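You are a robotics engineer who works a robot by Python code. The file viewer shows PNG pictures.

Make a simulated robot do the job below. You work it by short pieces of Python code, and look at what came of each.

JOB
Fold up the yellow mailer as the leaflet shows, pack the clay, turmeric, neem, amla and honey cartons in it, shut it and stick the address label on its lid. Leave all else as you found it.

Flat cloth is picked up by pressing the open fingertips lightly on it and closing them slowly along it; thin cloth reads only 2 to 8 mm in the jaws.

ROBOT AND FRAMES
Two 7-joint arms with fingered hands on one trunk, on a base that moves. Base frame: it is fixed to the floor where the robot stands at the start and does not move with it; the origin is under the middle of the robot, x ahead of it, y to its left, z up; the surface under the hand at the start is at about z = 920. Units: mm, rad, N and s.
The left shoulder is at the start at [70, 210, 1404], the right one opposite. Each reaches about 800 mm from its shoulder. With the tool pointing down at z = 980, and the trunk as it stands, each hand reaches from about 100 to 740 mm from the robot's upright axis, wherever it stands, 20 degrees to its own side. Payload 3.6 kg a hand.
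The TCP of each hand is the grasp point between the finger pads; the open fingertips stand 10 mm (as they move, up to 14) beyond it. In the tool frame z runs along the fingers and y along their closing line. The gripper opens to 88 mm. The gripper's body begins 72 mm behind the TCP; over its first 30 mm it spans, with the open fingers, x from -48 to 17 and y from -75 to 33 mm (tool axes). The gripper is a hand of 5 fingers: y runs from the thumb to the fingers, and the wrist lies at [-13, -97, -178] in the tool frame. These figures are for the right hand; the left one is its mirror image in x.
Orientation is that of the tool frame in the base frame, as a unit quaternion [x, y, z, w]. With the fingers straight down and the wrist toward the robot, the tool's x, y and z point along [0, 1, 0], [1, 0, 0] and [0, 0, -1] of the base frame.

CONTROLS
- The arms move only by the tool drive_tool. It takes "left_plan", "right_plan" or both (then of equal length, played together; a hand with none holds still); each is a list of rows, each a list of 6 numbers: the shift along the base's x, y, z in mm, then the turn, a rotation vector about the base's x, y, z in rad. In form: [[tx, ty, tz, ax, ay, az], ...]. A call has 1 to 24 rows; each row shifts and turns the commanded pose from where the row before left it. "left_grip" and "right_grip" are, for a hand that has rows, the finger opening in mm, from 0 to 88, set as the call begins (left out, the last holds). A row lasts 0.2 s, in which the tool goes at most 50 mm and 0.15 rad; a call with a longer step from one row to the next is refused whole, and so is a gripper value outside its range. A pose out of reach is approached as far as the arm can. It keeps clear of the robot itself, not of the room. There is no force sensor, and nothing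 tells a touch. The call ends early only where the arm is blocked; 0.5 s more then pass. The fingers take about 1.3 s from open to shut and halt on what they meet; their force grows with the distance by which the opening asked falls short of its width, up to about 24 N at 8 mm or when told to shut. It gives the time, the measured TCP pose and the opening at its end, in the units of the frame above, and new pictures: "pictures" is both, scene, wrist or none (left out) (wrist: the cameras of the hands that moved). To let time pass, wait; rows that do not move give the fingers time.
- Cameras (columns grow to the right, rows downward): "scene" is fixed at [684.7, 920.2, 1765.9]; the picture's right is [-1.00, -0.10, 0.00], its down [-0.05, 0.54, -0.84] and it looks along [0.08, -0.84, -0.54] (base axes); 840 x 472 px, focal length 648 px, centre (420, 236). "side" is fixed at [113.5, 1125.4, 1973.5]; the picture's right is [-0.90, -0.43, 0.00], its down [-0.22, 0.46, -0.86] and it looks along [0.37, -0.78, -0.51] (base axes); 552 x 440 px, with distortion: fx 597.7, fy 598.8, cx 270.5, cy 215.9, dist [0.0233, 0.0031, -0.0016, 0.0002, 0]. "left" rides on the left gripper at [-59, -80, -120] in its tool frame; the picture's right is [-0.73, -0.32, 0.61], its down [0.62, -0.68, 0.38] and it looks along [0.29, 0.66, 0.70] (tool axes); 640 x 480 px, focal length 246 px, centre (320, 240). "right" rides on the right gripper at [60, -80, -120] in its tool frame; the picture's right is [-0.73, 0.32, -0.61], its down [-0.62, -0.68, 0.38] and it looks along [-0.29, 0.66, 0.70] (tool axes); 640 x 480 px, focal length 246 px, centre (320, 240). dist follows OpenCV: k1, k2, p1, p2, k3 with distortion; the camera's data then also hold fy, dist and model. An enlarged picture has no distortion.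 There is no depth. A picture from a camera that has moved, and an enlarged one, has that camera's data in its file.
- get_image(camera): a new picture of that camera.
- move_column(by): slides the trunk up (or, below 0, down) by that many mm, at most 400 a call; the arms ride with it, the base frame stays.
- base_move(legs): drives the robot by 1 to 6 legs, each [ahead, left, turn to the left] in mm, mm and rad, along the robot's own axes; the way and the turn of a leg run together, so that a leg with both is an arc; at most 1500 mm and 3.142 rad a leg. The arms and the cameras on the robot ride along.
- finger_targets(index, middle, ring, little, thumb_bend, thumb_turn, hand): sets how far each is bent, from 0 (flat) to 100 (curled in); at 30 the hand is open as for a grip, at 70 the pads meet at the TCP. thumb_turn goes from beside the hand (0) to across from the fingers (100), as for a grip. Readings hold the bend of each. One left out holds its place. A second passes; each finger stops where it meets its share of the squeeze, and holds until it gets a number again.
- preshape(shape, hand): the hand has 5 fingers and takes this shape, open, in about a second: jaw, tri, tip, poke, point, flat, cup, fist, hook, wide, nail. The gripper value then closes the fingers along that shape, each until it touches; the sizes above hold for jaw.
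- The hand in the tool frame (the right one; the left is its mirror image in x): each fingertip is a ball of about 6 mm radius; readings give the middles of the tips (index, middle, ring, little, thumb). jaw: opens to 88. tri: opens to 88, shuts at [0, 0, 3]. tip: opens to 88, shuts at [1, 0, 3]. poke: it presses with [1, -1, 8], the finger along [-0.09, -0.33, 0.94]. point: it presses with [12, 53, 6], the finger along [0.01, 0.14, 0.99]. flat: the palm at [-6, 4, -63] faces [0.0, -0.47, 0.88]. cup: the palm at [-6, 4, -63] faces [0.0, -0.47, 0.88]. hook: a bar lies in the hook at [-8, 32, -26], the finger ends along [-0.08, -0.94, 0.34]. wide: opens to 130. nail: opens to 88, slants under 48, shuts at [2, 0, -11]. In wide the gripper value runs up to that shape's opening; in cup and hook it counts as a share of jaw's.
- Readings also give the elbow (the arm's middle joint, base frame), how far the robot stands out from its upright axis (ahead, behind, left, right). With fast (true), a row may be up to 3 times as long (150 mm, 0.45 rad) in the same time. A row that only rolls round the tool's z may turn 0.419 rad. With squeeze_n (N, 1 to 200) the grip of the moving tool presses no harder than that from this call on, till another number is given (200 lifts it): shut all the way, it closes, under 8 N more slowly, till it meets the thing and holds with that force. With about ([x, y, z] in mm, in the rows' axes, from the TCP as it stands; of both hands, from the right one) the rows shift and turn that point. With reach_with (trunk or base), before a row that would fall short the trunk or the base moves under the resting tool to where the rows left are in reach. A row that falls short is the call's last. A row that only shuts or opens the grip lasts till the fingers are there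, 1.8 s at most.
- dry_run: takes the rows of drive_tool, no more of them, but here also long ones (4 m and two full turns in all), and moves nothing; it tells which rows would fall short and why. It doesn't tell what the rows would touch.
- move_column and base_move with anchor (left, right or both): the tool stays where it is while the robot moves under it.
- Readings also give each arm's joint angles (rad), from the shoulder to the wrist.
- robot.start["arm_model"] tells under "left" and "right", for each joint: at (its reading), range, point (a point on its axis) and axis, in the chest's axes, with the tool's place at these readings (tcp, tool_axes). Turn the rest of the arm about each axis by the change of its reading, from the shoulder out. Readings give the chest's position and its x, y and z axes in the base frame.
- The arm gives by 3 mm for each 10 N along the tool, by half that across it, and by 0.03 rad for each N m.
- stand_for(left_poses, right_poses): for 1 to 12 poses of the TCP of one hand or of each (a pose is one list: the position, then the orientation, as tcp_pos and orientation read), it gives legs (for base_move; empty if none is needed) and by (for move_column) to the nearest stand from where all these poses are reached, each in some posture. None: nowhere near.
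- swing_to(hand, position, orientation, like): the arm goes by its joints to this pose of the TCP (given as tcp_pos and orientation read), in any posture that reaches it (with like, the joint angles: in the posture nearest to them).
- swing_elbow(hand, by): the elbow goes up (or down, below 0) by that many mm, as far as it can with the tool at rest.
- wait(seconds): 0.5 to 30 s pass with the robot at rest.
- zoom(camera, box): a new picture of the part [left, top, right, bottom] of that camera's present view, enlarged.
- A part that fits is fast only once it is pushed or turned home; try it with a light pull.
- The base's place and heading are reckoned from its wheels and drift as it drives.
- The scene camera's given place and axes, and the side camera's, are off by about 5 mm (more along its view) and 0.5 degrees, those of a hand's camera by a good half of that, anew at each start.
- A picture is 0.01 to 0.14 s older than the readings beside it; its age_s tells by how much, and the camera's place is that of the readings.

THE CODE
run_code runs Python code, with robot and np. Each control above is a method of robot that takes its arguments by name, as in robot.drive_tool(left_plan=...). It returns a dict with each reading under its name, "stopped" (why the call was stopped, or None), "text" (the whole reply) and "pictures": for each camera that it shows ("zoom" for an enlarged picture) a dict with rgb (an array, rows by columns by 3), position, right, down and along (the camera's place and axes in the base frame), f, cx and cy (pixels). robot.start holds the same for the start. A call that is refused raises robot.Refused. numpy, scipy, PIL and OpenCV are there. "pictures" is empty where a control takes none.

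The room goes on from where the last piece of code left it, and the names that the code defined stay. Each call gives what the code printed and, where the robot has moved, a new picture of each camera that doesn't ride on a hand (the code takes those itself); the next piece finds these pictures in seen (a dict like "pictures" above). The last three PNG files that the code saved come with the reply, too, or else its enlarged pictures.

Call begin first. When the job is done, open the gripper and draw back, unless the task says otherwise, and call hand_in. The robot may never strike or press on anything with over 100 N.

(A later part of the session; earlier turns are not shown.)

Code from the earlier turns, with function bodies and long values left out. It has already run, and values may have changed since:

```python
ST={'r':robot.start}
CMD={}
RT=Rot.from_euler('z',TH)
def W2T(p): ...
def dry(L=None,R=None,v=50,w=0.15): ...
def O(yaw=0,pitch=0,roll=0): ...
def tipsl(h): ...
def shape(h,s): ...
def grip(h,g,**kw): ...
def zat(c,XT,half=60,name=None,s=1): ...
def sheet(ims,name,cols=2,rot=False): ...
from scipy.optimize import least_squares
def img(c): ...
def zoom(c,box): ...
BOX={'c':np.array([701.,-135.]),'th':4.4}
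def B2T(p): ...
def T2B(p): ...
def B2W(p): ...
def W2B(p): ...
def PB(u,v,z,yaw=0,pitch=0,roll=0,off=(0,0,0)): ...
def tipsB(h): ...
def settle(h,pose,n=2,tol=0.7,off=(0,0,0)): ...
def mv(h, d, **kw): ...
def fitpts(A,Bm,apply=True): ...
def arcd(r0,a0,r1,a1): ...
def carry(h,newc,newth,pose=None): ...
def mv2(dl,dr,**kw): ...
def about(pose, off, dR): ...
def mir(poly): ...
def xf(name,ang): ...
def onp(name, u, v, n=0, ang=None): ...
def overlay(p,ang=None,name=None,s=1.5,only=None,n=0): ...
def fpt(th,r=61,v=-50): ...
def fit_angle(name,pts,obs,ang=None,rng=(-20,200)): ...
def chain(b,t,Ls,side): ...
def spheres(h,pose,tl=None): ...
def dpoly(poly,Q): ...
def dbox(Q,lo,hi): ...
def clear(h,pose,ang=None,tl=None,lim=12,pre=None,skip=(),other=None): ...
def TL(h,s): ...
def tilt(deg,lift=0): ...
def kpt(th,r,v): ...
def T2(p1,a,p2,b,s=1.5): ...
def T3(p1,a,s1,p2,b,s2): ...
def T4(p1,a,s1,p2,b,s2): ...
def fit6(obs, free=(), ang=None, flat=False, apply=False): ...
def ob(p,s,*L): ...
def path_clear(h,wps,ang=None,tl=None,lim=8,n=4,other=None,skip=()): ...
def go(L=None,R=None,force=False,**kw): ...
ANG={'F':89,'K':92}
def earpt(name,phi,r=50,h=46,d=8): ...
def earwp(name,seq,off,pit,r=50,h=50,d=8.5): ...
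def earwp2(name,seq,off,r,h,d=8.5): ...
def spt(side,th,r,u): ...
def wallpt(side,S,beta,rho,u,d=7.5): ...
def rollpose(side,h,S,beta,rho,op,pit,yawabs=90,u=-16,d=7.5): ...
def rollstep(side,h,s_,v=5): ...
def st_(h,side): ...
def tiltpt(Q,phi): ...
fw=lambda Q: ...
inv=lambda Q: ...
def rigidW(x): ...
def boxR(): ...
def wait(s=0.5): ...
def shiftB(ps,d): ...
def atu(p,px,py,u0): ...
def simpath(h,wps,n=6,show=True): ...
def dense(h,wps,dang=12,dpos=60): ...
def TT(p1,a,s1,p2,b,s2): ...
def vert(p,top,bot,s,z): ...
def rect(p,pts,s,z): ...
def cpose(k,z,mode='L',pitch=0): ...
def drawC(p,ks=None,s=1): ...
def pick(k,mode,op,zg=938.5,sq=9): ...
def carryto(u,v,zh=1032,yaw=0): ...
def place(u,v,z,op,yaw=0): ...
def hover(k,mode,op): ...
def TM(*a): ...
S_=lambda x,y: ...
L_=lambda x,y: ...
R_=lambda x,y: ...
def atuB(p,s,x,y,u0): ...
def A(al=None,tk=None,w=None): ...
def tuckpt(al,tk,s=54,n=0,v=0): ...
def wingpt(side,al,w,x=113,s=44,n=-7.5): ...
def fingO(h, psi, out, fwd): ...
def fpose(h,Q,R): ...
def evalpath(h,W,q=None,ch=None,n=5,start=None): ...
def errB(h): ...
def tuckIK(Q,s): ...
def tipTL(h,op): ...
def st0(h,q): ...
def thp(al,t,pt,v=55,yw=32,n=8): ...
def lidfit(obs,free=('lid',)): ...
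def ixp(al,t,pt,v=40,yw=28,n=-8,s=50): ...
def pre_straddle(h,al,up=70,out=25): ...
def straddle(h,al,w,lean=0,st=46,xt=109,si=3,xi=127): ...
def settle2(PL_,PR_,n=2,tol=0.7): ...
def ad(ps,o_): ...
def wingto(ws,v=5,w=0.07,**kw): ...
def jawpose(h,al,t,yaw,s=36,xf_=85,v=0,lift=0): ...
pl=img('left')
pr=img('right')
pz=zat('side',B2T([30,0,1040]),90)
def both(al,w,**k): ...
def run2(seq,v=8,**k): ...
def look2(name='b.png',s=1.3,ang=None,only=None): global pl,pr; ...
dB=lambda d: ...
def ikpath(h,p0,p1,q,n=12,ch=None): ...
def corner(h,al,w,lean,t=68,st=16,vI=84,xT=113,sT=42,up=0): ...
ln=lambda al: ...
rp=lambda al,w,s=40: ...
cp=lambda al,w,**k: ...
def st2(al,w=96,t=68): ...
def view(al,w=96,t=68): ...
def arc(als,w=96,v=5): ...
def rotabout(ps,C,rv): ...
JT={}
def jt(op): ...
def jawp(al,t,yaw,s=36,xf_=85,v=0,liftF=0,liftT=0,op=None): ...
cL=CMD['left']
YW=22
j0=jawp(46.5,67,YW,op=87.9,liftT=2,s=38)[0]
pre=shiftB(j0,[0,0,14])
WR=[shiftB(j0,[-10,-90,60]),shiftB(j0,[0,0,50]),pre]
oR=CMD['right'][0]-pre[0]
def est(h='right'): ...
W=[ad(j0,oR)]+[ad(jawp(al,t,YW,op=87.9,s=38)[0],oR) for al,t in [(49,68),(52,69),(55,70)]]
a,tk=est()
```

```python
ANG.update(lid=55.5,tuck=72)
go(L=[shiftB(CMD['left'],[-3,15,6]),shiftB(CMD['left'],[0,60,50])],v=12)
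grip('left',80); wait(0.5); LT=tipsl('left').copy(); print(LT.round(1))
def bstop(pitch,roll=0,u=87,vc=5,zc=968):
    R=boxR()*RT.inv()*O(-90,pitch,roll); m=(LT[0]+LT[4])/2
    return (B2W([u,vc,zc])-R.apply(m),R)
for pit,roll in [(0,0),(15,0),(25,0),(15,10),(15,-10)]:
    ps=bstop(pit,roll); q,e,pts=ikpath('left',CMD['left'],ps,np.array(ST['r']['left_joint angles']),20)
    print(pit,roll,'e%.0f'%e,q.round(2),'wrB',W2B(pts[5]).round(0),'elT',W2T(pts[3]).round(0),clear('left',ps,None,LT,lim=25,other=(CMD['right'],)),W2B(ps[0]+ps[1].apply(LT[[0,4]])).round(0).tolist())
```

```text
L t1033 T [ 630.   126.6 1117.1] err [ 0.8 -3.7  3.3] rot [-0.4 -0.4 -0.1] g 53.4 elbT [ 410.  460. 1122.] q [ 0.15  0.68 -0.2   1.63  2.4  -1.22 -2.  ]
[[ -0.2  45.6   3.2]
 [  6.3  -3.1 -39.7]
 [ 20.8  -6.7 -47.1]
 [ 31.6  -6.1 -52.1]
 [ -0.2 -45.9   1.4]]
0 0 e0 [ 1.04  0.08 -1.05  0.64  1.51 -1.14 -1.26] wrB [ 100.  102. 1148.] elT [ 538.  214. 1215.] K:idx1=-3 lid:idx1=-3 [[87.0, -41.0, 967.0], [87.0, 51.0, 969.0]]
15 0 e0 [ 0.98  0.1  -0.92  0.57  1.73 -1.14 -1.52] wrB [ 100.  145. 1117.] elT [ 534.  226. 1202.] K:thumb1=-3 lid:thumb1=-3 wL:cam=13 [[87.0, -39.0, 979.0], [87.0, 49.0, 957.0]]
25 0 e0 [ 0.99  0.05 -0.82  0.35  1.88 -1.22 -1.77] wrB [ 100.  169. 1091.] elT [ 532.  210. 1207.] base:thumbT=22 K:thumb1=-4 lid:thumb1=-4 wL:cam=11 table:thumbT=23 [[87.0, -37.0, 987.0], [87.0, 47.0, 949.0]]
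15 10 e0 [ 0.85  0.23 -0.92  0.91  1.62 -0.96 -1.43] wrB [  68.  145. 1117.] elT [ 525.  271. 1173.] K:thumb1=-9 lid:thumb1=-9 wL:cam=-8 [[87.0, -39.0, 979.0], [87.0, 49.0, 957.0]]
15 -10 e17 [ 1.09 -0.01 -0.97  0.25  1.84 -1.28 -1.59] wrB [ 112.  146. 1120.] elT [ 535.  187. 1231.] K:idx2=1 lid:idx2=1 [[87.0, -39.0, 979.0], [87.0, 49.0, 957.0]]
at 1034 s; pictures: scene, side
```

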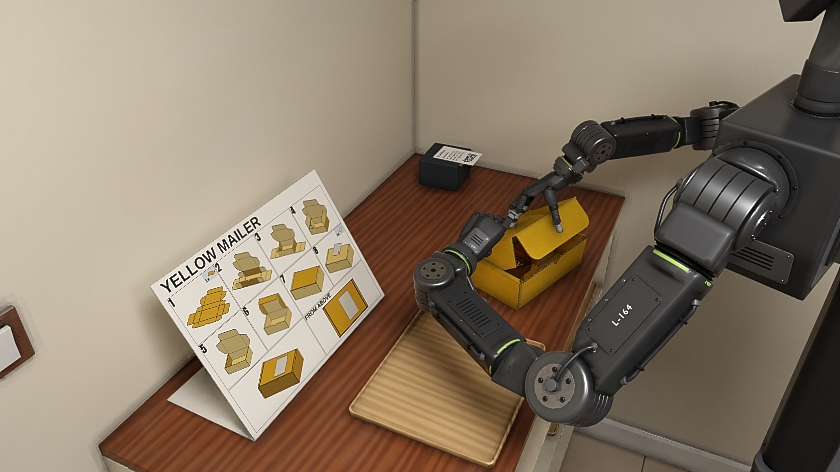

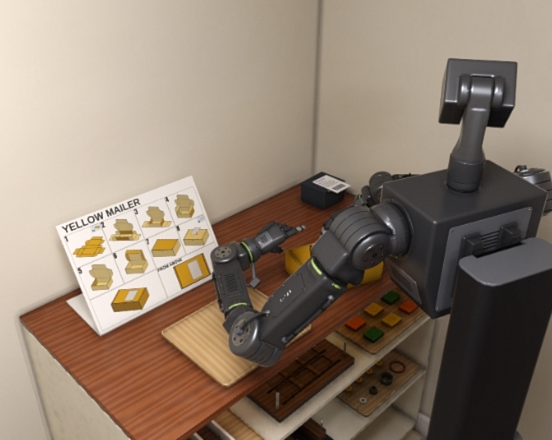

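```python
for u in (88,89,90,91): print(u,clear('left',bstop(8,2,u=u,zc=977,vc=8),None,LT,lim=25,other=(CMD['right'],)))
bs=bstop(8,2,u=90.5,zc=977,vc=8)
WL=[shiftB(bs,[-25,170,120]),shiftB(bs,[12,50,60]),shiftB(bs,[10,0,15]),shiftB(bs,[6,0,0])]
path_clear('left',WL,lim=25,other=(CMD['right'],))
print(dry(L=dense('left',WL,25,120))['text'][:100])
```

```text
88 K:thumb2=-1 lid:thumb2=-1 wL:cam=25
89 K:thumb2=-0 lid:thumb2=-0
90 K:thumb2=1 lid:thumb2=1
91 K:thumb2=2 lid:thumb2=2
0  | e0.0 q[ 0.99  0.65 -0.85  1.25  1.74 -1.38 -1.2 ] elb[ 552.  390. 1234.] wr[ 785.  216. 1262.]
1  | e0.0 q[ 1.05  0.29 -0.97  0.88  1.65 -1.22 -1.27] elb[ 558.  279. 1224.] wr[ 781.   90. 1202.]
2 0.50[K:thumbT=21 lid:thumbT=21] 0.75[K:thumbT=15 lid:thumbT=15] 1.00[K:thumb2=13 lid:thumb2=13] | e0.0 q[ 1.04  0.12 -0.99  0.66  1.63 -1.13 -1.36] elb[ 544.  228. 1216.] wr[ 763.   44. 1157.]
3 0.25[K:thumb2=11 lid:thumb2=11] 0.50[K:thumb2=10 lid:thumb2=10] 0.75[K:thumb2=8 lid:thumb2=8] 1.00[K:thumb2=7 lid:thumb2=7] | e0.0 q[ 1.02  0.11 -0.99  0.64  1.63 -1.11 -1.39] elb[ 540.  226. 1211.] wr[ 759.   45. 1142.]
every row is in reach
left fingertips at the last pose, as now bent (base frame): [[618.0, -345.0, 986.0], [656.0, -306.0, 1022.0], [669.0, -312.0, 1029.0], [677.0, -317.0, 1035.0], [675.0, -275.0, 974.0]]
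every row is in reach
left fingertips at the last pose, as now bent (base frame): [[618.0, -345.0, 9
at 1034 s; pictures: scene, side
```

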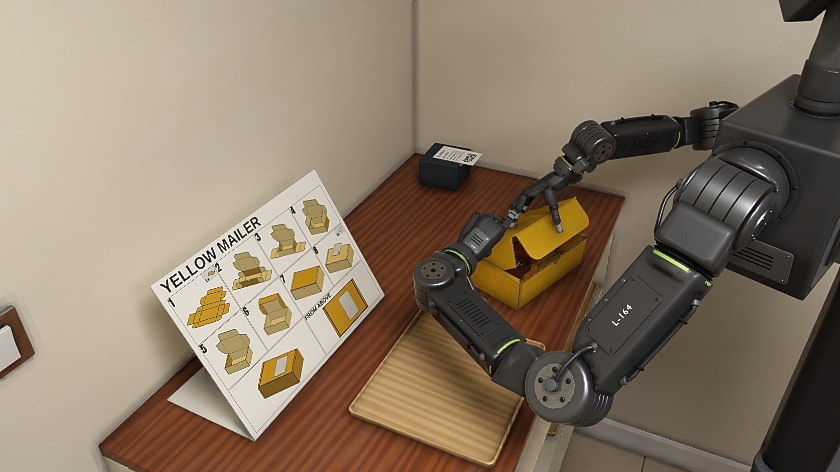

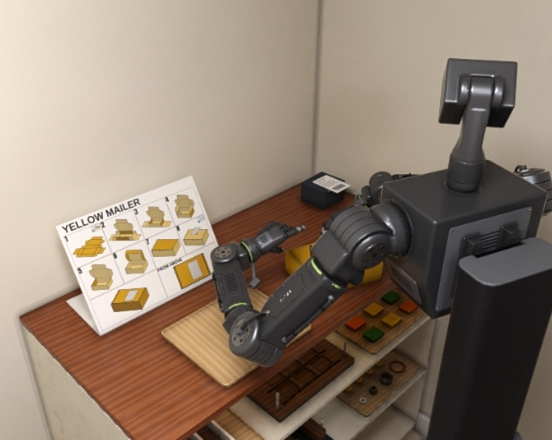

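```python
go(L=dense('left',WL[:2]),v=25); go(L=WL[2:],v=10)
settle('left',WL[-1]); oL=CMD['left'][0]-WL[-1][0]
go(L=ad(shiftB(bs,[-1.5,0,0]),oL),v=3); print(tipsB('left')[[0,4]].round(1))
a,tk=est(); view(a,90,tk)
```

```text
L t1038 T [ 735.8  -23.8 1042.3] err [-0.4 -2.   3. ] rot [-0.2 -0.3  0. ] g 78.5 elbT [ 564.  292. 1236.] q [ 1.1   0.35 -1.12  0.94  1.78 -1.14 -1.25]
L t1041 T [713.6 -70.4 980.8] err [-0.8 -3.2  1.5] rot [-0.2 -0.3 -0.1] g 78.5 elbT [ 548.  237. 1218.] q [ 1.05  0.17 -1.16  0.71  1.78 -1.04 -1.36]
L t1044 T [706.2 -63.8 980.7] err [-1.7 -3.4  3.9] rot [-0.3 -0.4  0.1] g 78.5 elbT [ 548.  253. 1211.] q [ 1.03  0.22 -1.16  0.81  1.76 -1.02 -1.32]
[[ 87.7 -36.9 984. ]
 [ 87.6  54.  972.8]]
al from fingers [53.7 54.2 53.5] x [90. 82. 76.] tuck 76.4 s 38.1 thumb [ -76.8    0.9 1061.8] tip [ -93.6    0.  1037.3] err [-0.3  0.   1.5] g
at 1045 s; pictures: scene, side, b.png, a.png
```

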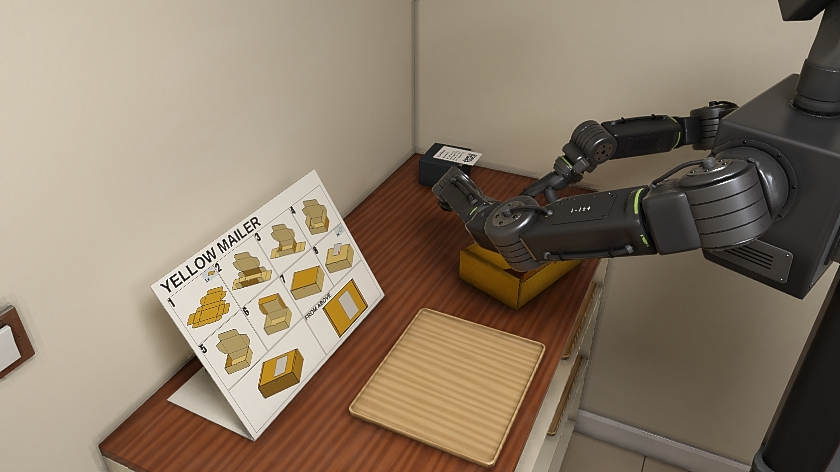

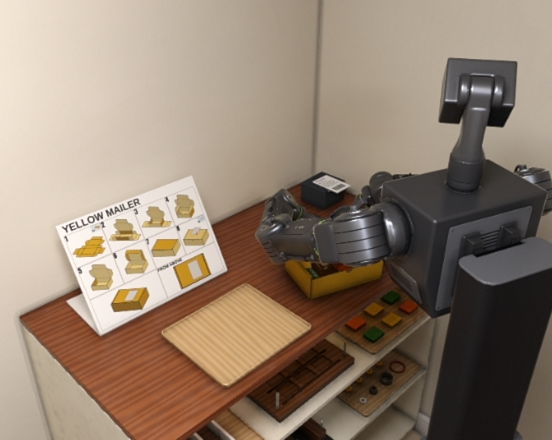

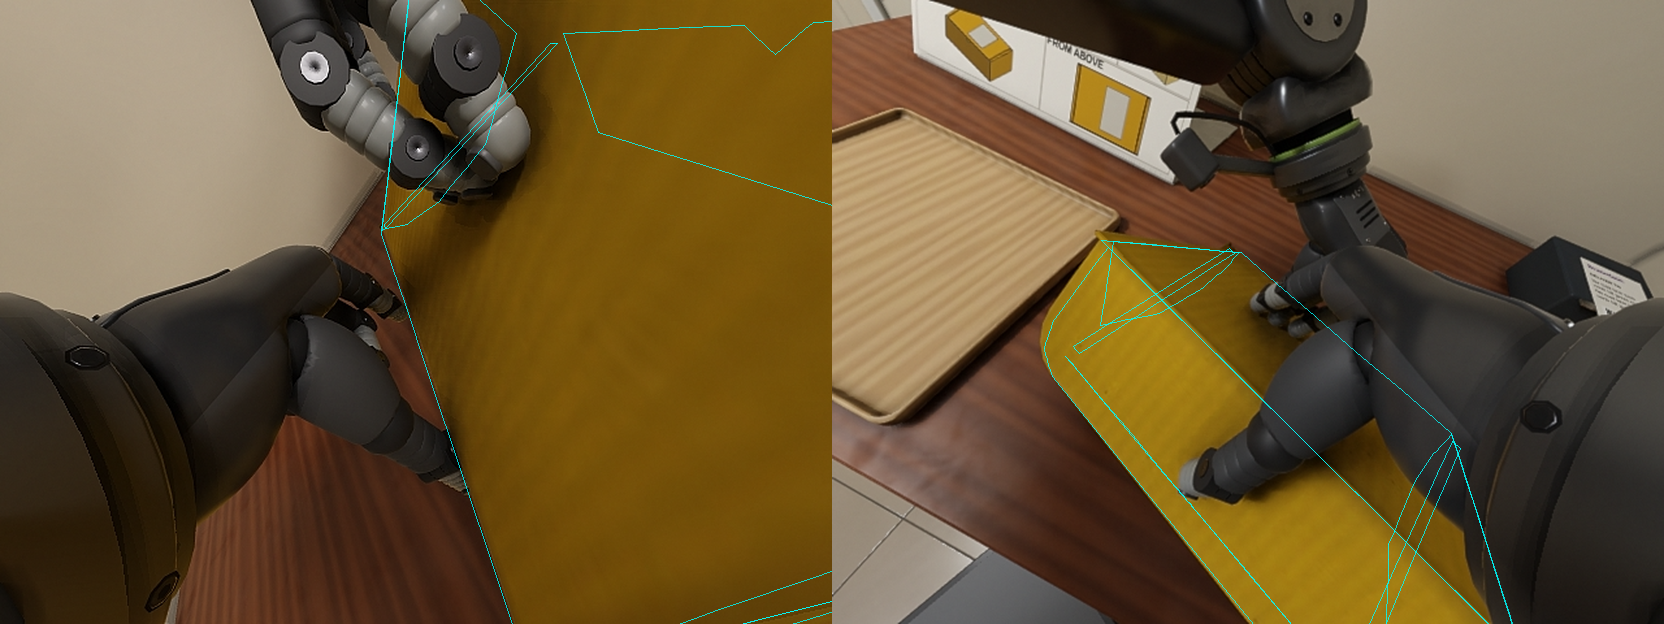

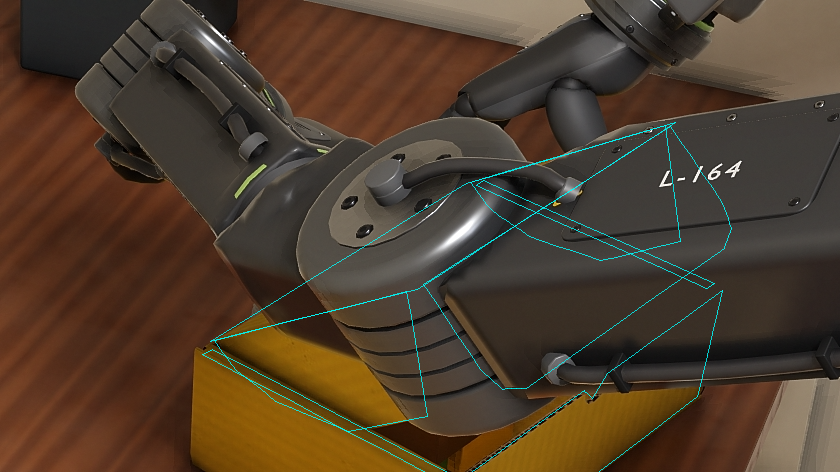

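```python
print({k:v for k,v in ST['r'].items() if k.startswith('right') and 'joint' not in k})
print(tipsl('right').round(1))
wait(1.0); print(tipsl('right').round(1)); a,tk=est()
z=zat('side',B2T([-70,0,1000]),60); overlay(z,A(a,tk,90),name='a.png',s=1.5,only=['lid','tuck','F'])
```

```text
{'right_tcp_pos': [554.4, -218.6, 1058.2], 'right_orientation': [0.79, 0.572, 0.14, -0.169], 'right_grip_width': 78.0, 'right_shape': 'jaw', 'right_bend': [31.0, 30.0, 30.0, 32.0, 38.0, 97.0], 'right_fingertips': [[5.0, 48.6, 3.8], [-8.9, 50.0, 2.8], [-22.6, 50.9, -0.3], [-35.4, 47.0, -15.0], [-0.4, -48.0, 1.5]], 'right_elbow': [183.3, -390.9, 1216.2]}
[[  5.   48.6   3.8]
 [ -8.9  50.    2.8]
 [-22.6  50.9  -0.3]
 [-35.4  47.  -15. ]
 [ -0.4 -48.    1.5]]
[[  5.   48.6   3.8]
 [ -8.9  50.    2.8]
 [-22.6  50.9  -0.3]
 [-35.4  47.  -15. ]
 [ -0.4 -48.    1.5]]
al from fingers [53.7 54.2 53.5] x [90. 83. 76.] tuck 76.1 s 38.1 thumb [ -76.9    0.8 1062. ] tip [ -93.8    0.  1037.5] err [-0.4 -0.   1.6] g
at 1049 s; pictures: scene, side, a.png
```

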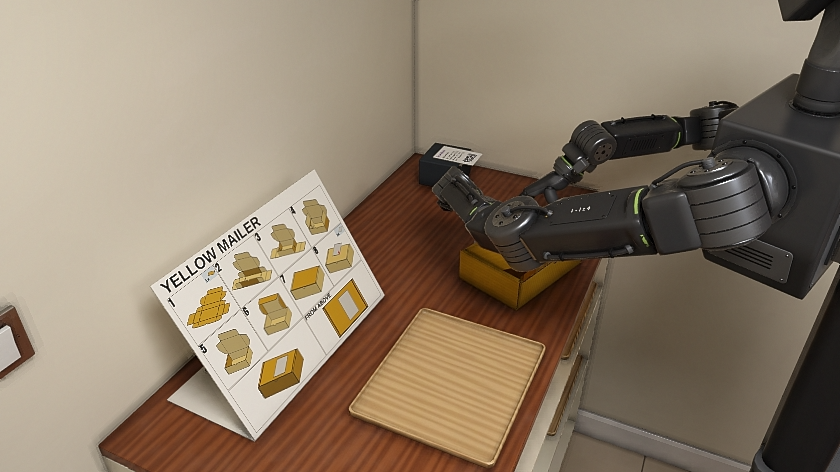

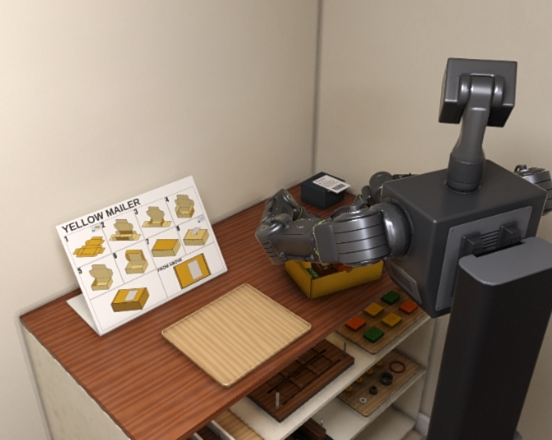

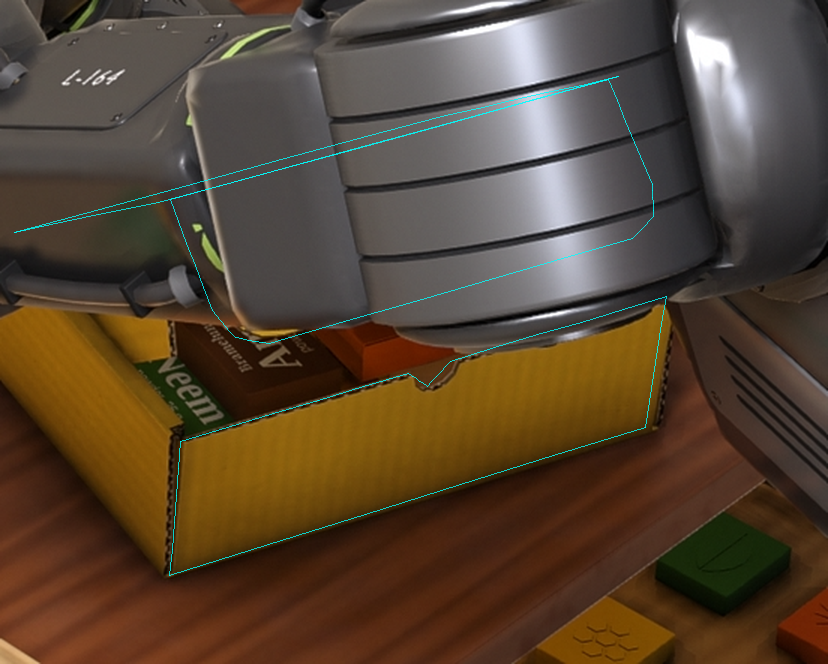

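```python
def jstep(seq,g=None,v=3,s=37):
    W=[]; 
    for al,t in seq:
        ps,op,x,r,_=jawp(al,t,YW,s=s); W.append(ad(ps,oR))
    print('geom op %.1f'%op)
    go(R=W,v=v,w=0.03,rg=g,quiet=True); wait(0.5)
    print(ST['r']['right_bend'],ST['r']['right_grip_width'],tipsl('right')[[1,4]].round(1).tolist(),'L',tipsB('left')[[0,4],0].round(1))
    return est()
def view2(a,tk):
    global pl,pr,pz
    o=['lid','tuck','TL','TR','F']; an=A(a,tk,90)
    pr=img('right'); pl=img('left'); pz=zat('side',B2T([-70,20,1000]),55)
    sheet([overlay(pr,an,s=1.3,only=o),overlay(pz,an,s=1.42,only=o)],'b.png')
a,tk=jstep([(56,78),(58,86)],g=78); view2(a,tk)
```

```text
geom op 77.8
[34.0, 35.0, 34.0, 36.0, 37.0, 98.0] 77.1 [[-8.9, 44.9, 2.7], [-1.4, -44.7, 2.5]] L [87.5 87.4]
al from fingers [58.6 58.  56.3] x [92. 85. 79.] tuck 87.4 s 35.9 thumb [ -75.8   -1.1 1045.8] tip [ -86.7    0.  1015.9] err [-1.6 -1.1  1.6] g
at 1053 s; pictures: scene, side, b.png
```

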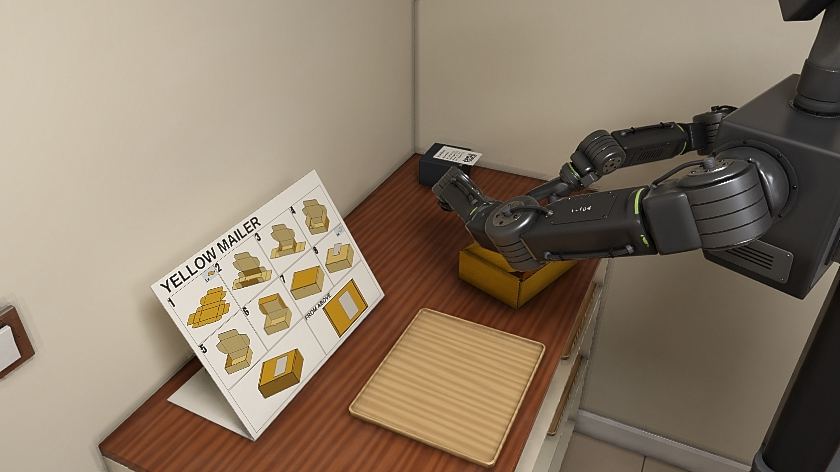

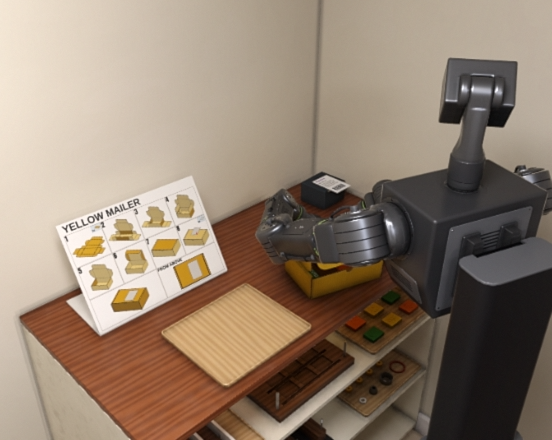

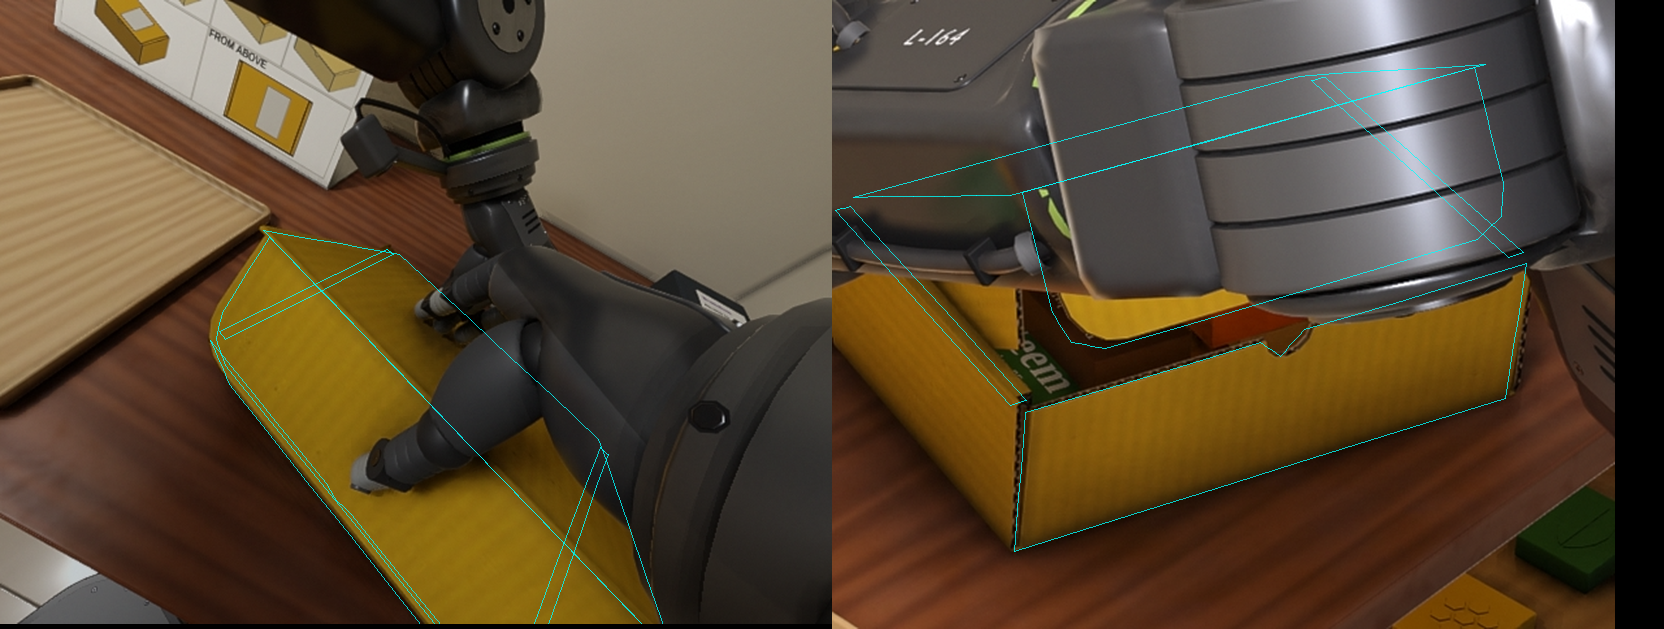

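```python
a,tk=jstep([(58.5,93),(59.5,99)],g=71); view2(a,tk)
```

```text
geom op 72.2
[36.0, 38.0, 40.0, 41.0, 40.0, 98.0] 70.5 [[-8.8, 42.3, 2.6], [1.4, -40.6, 1.6]] L [88.8 88.7]
al from fingers [58.7 59.4 59.5] x [92. 86. 81.] tuck 98.0 s 36.8 thumb [ -72.     0.6 1038.2] tip [ -76.3    0.  1007.5] err [-2.7 -2.1  1.9] g
at 1055 s; pictures: scene, side, b.png
```

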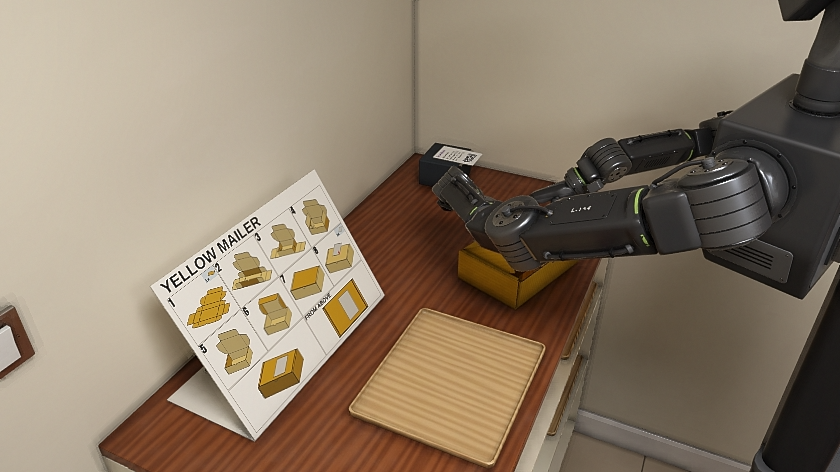

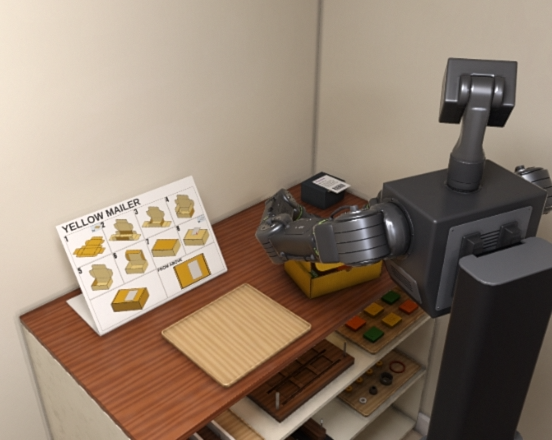

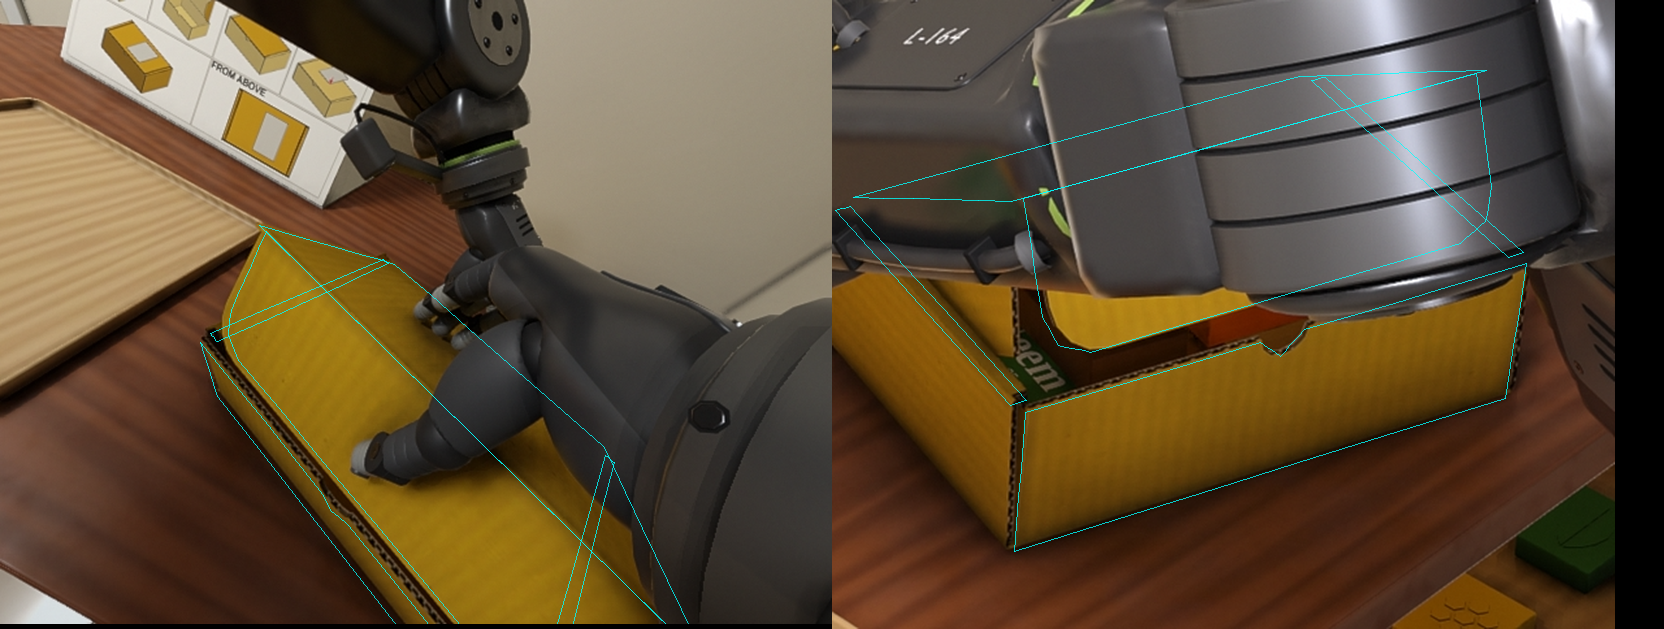

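```python
def shiftbox(du,dv=0):
    BOX['c']=np.array(B2T([du,dv,920])[:2])
shiftbox(2.7); est()
oR=oR+dB([1.0,0.5,0])
a,tk=jstep([(60.5,100),(62.3,101)],g=None); view2(a,tk)
z=zat('right',B2T([-80,40,995]),110); overlay(z,A(a,tk,90),name='a.png',s=1.5,only=['tuck','F'])
```

```text
al from fingers [59.6 60.2 60.5] x [94. 88. 83.] tuck 93.4 s 36.0 thumb [ -74.7    0.6 1038.2] tip [ -81.3    0.  1007.1] err [-2.7 -2.1  1.9] g 
geom op 71.2
[37.0, 39.0, 42.0, 43.0, 41.0, 98.0] 67.0 [[-9.0, 39.5, 3.4], [0.8, -39.5, 1.5]] L [85.9 85.4]
al from fingers [60.9 62.7 62.4] x [89. 84. 80.] tuck 106.5 s 35.0 thumb [ -69.     1.7 1029.3] tip [-67.5   0.  996.5] err [-0.4 -1.6  1.2] g
at 1059 s; pictures: scene, side, b.png, a.png
```

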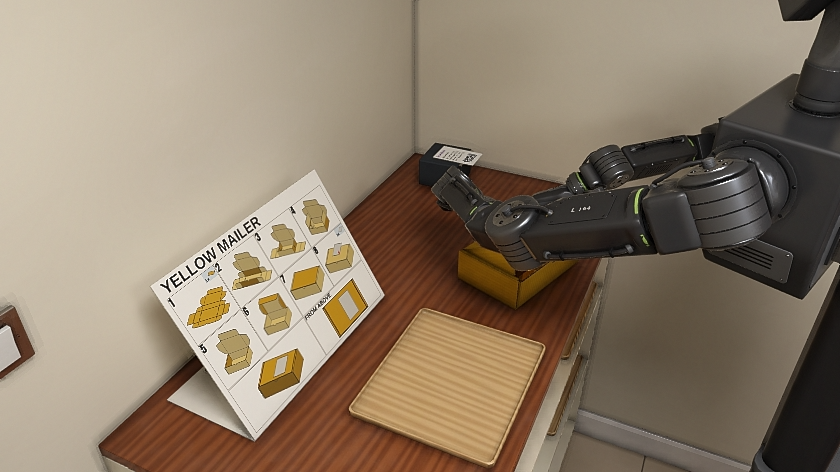

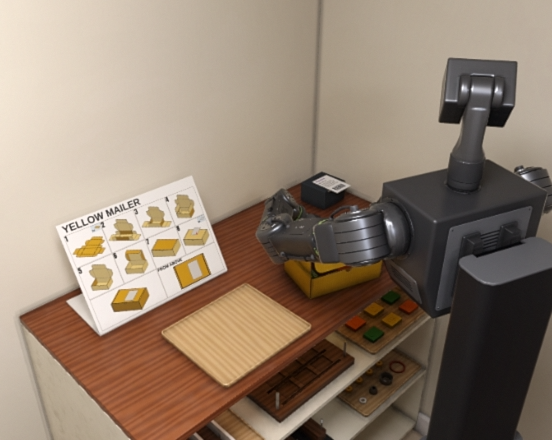

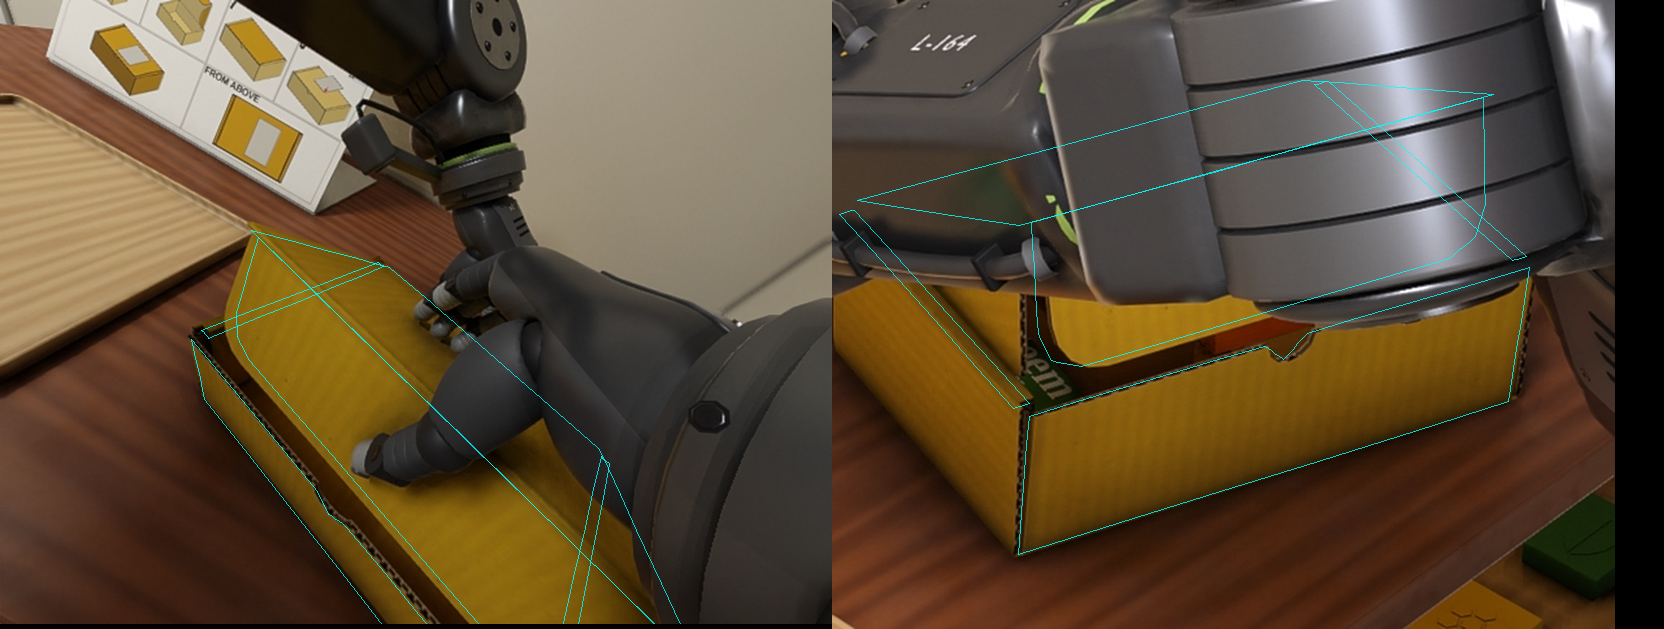

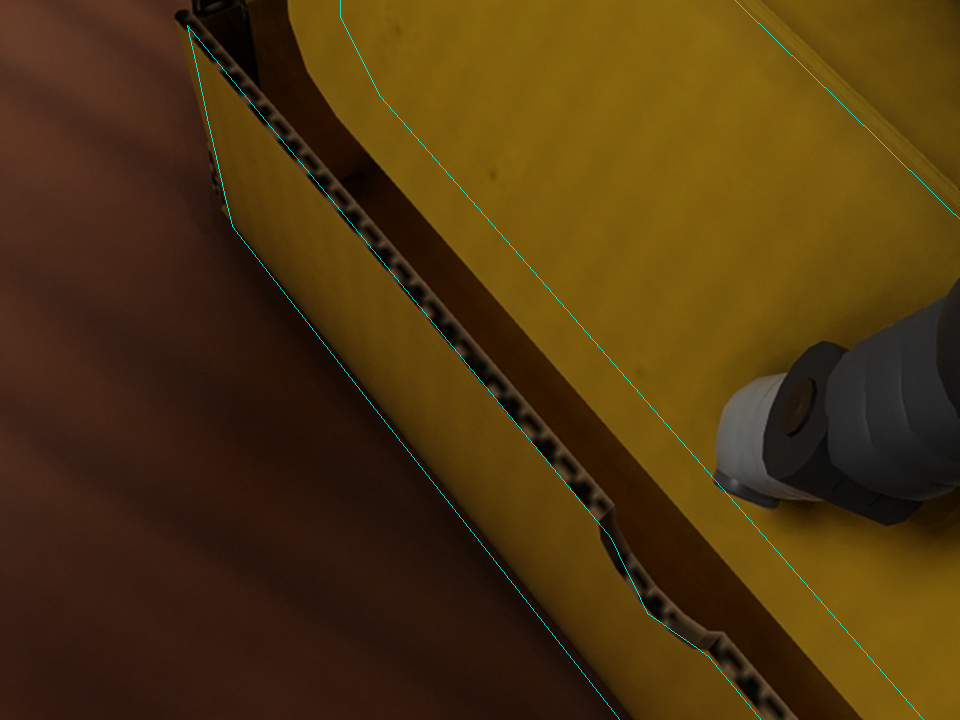

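```python
oR=oR+dB([-1.0,0,0])
a,tk=jstep([(65,99.5),(68,98.5),(71,97),(73,96)],g=None); view2(a,tk)
z=zat('right',B2T([-80,40,995]),110); overlay(z,A(a,tk,90),name='a.png',s=1.2,only=['tuck','F'])
```

```text
geom op 73.1
[36.0, 38.0, 41.0, 43.0, 40.0, 98.0] 69.8 [[-8.5, 42.0, 3.8], [0.4, -40.9, 2.1]] L [85.9 85.5]
al from fingers [72.4 73.2 72.9] x [91. 85. 82.] tuck 97.6 s 35.8 thumb [ -78.6    1.  1002.6] tip [-75.9   0.  970.7] err [-1.7 -1.7  2.3] g
at 1066 s; pictures: scene, side, b.png, a.png
```

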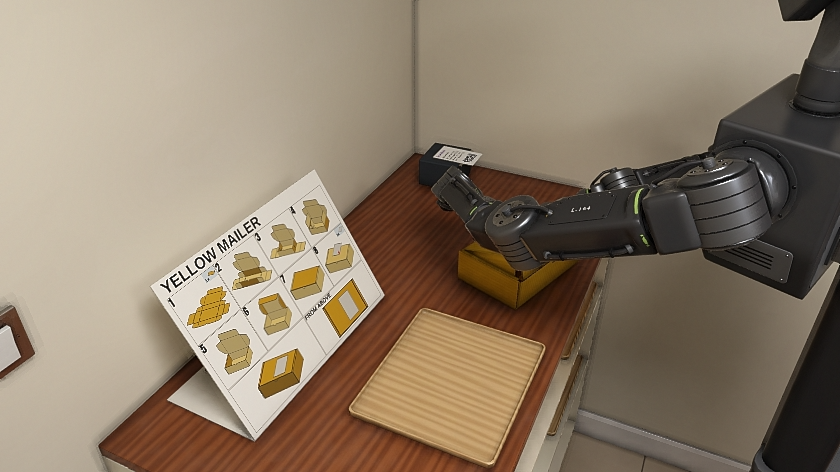

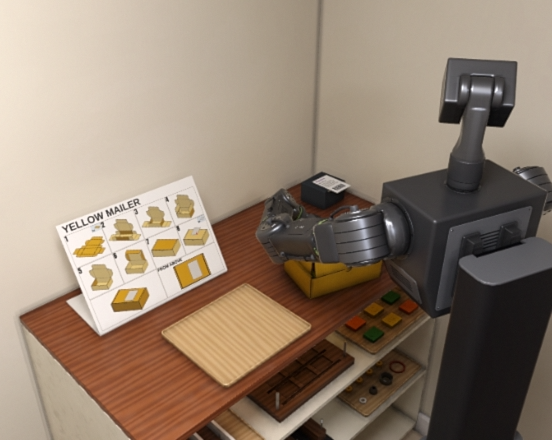

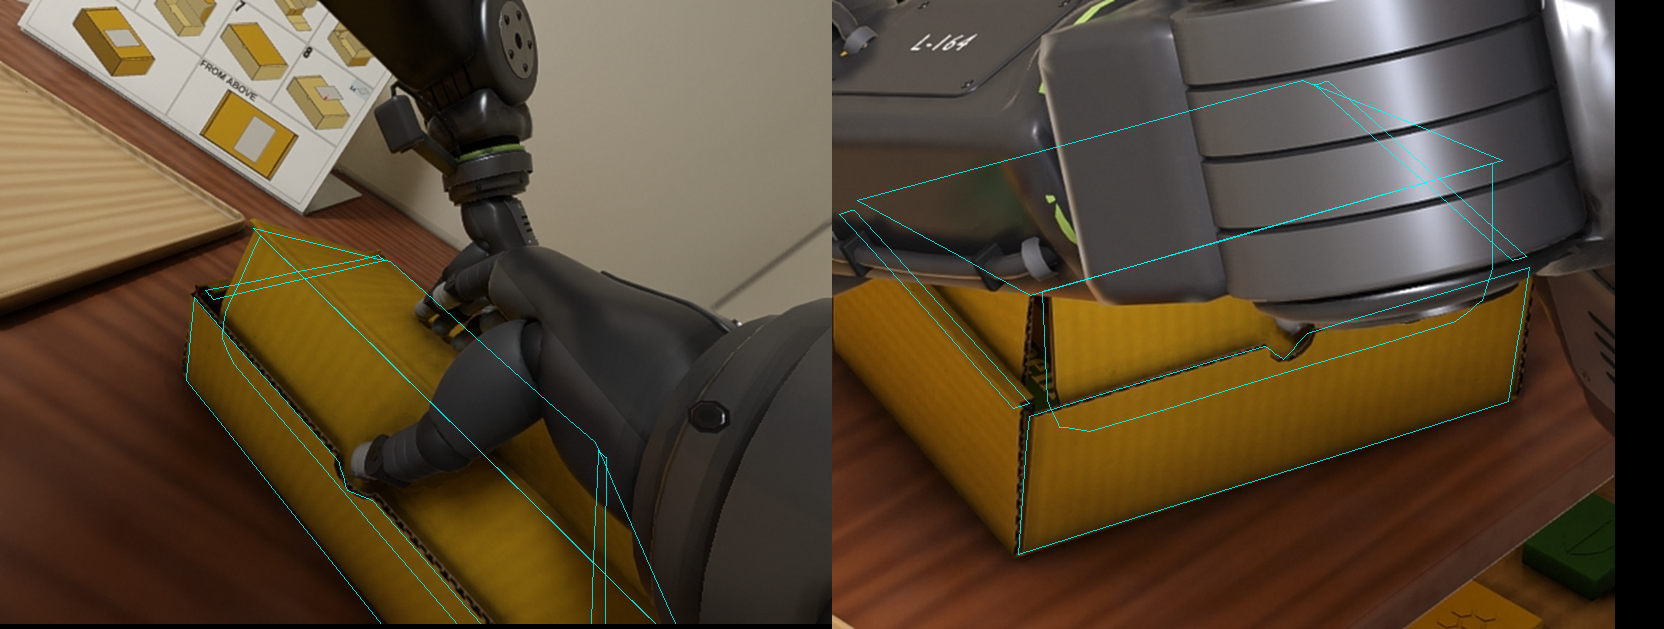

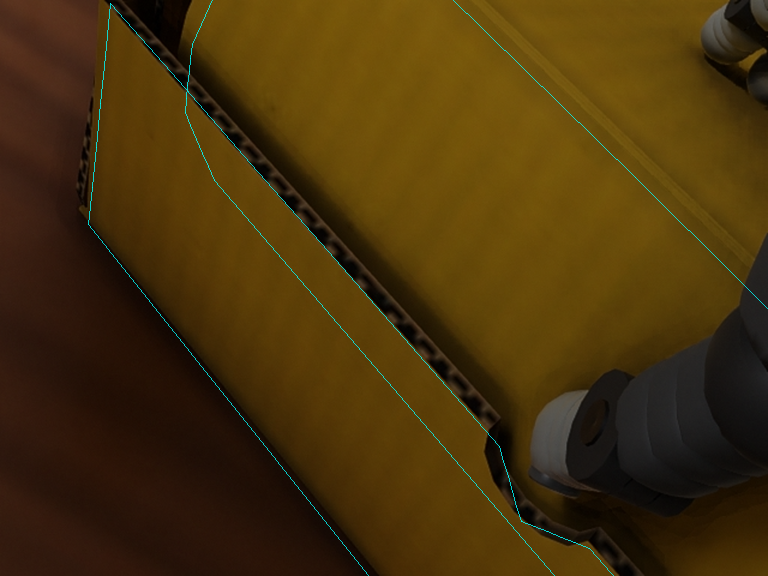

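```python
def lidpress(al,pitch,x=88,v=27,op=87.9,yaw=YW):
    a=A(al); o0=onp('lid',148,0,0,a); nl=o0-onp('lid',148,0,1,a); F=onp('lid',148+x,v,-7.5,a); tl=jt(op)
    def mk(r): return boxR()*RT.inv()*O(yaw,pitch,r)
    def f(r):
        R=mk(r[0]); W=W2B(B2W(F)+R.apply(tl-tl[1])); d=(W-o0)@nl; return [d[0]-d[2]]
    R=mk(least_squares(f,[10]).x[0]); return (B2W(F)-R.apply(tl[1]),R)
print(tipsB('right').round(1))
q=np.array(ST['r']['right_joint angles']); last=CMD['right']
for al,pit in [(72.5,8),(73,0),(75,-5),(80,-6),(85,-6),(91,-6)]:
    ps=lidpress(al,pit,v=26); q,e,pts=ikpath('right',last,ps,q); last=ps
    print(al,pit,'e%.0f'%e,q.round(2),'thumb',W2B(ps[0]+ps[1].apply(jt(88)[4])).round(0),clear('right',ps,A(al,93,90),jt(88),lim=12,other=(CMD['left'],)))
go(R=[ad(lidpress(72.5,8,v=26),oR),ad(lidpress(73,0,v=26),oR)],v=8,w=0.06,rg=88,quiet=True); wait(0.5)
a,tk=est(); view2(a,92)
```

```text
[[  -6.    36.1 1027.1]
 [  -1.2   23.4 1024.2]
 [   1.9    8.5 1023.8]
 [   4.    -6.6 1032. ]
 [ -78.6    1.  1002.6]]
72.5 8 e0 [ 0.79  0.64 -1.3   2.02  0.42 -0.92  1.12] thumb [-100.   -3. 1017.] lid:midT=0
73 0 e0 [ 0.88  0.6  -1.31  1.98  0.61 -1.05  1.07] thumb [-100.   -3. 1031.] lid:midT=0
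75 -5 e0 [ 0.93  0.56 -1.32  1.94  0.71 -1.13  1.04] thumb [-100.   -3. 1036.] lid:midT=0
80 -6 e0 [ 0.93  0.54 -1.34  1.93  0.69 -1.17  1.04] thumb [-103.   -2. 1030.] lid:midT=-0
85 -6 e0 [ 0.93  0.52 -1.36  1.92  0.65 -1.19  1.05] thumb [-104.   -2. 1022.] lid:midT=-0
91 -6 e0 [ 0.93  0.5  -1.39  1.91  0.61 -1.21  1.05] thumb [-106.   -2. 1013.] lid:midT=-0
al from fingers [71.  73.  72.7] x [96. 87. 81.] tuck 41.4 s 34.8 thumb [ -99.3   -3.8 1029.4] tip [-125.3    0.  1009.1] err [-0.9 -1.1  0.5] g
at 1070 s; pictures: scene, side, b.png
```

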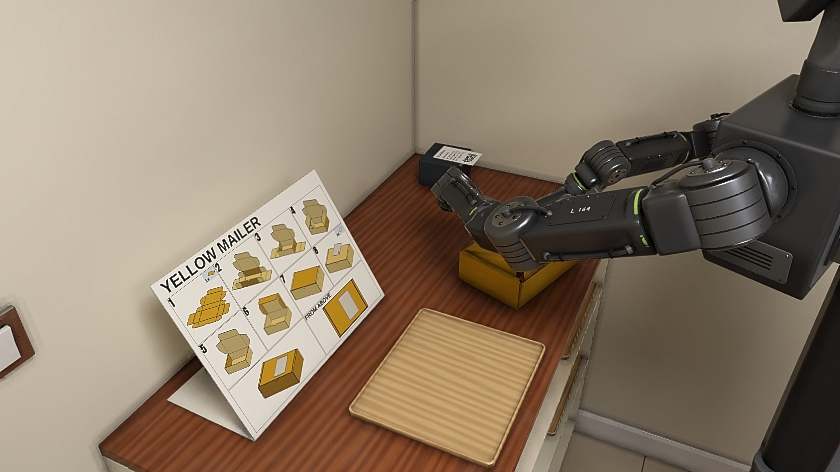

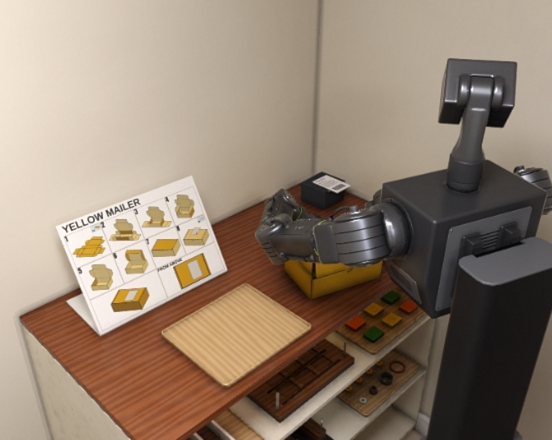

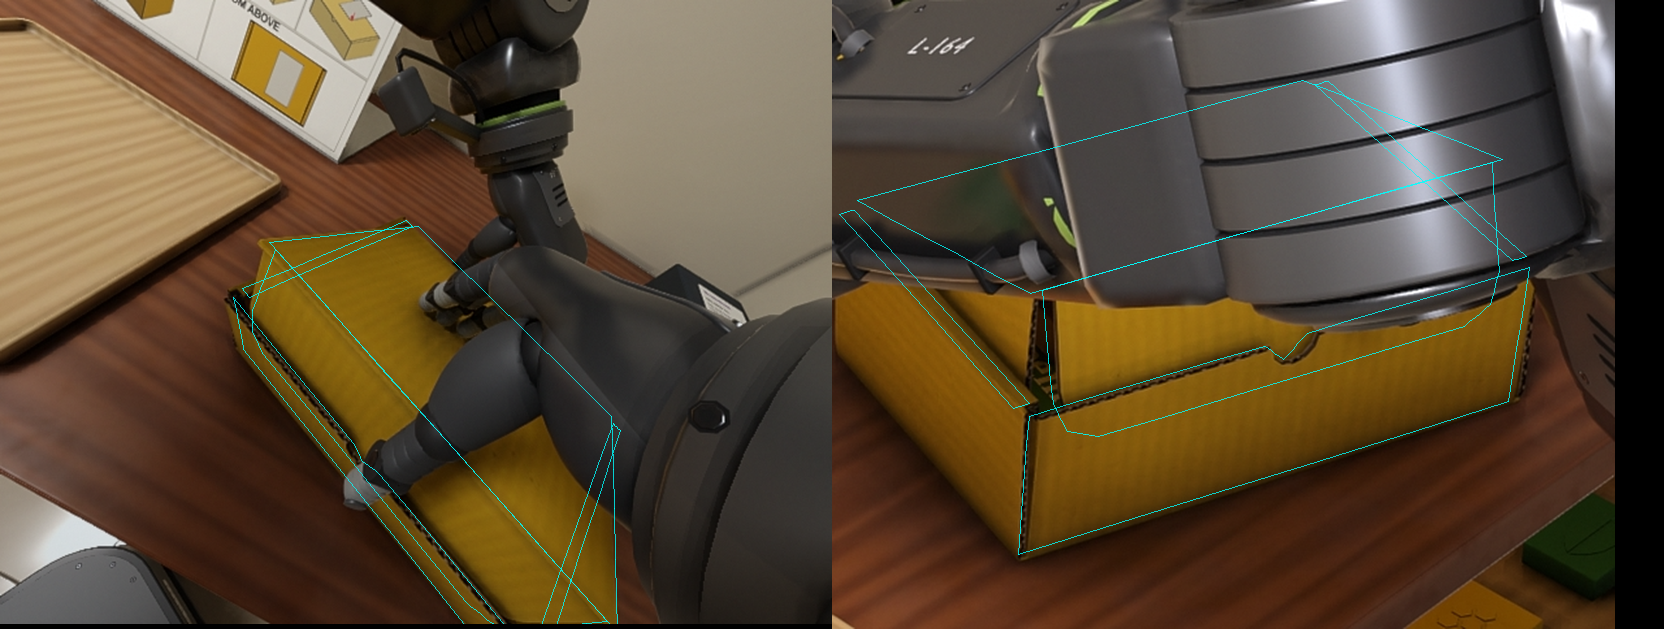

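```python
shiftbox(-2.2)
go(L=[ad(shiftB(bs,[8,0,0]),oL),ad(shiftB(bs,[12,30,50]),oL)],v=10,quiet=True)
go(L=dense('left',[shiftB(bs,[-25,170,130]),PB(-40,260,1130,-35,25)]),v=30)
go(R=[ad(lidpress(al,p_,x=90,v=25),oR) for al,p_ in [(76,-4),(80,-6),(83,-6)]],v=3,w=0.04,quiet=True); wait(0.5)
a,tk=est(); view(a,90,88)
```

```text
L t1077 T [ 666.8  212.3 1133.8] err [ 0.  -2.8  3.8] rot [-0.2 -0.4 -0.2] g 76.0 elbT [ 417.  582. 1342.] q [ 0.64  1.53 -1.02  2.23  0.8  -0.23  0.55]
al from fingers [79.8 82.5 81.5] x [97. 90. 84.] tuck -3.1 s 37.7 thumb [-105.4   -2.9 1026.3] tip [-135.4    0.  1024.1] err [-0.8 -0.3  2.1] g
at 1079 s; pictures: scene, side, b.png, a.png
```

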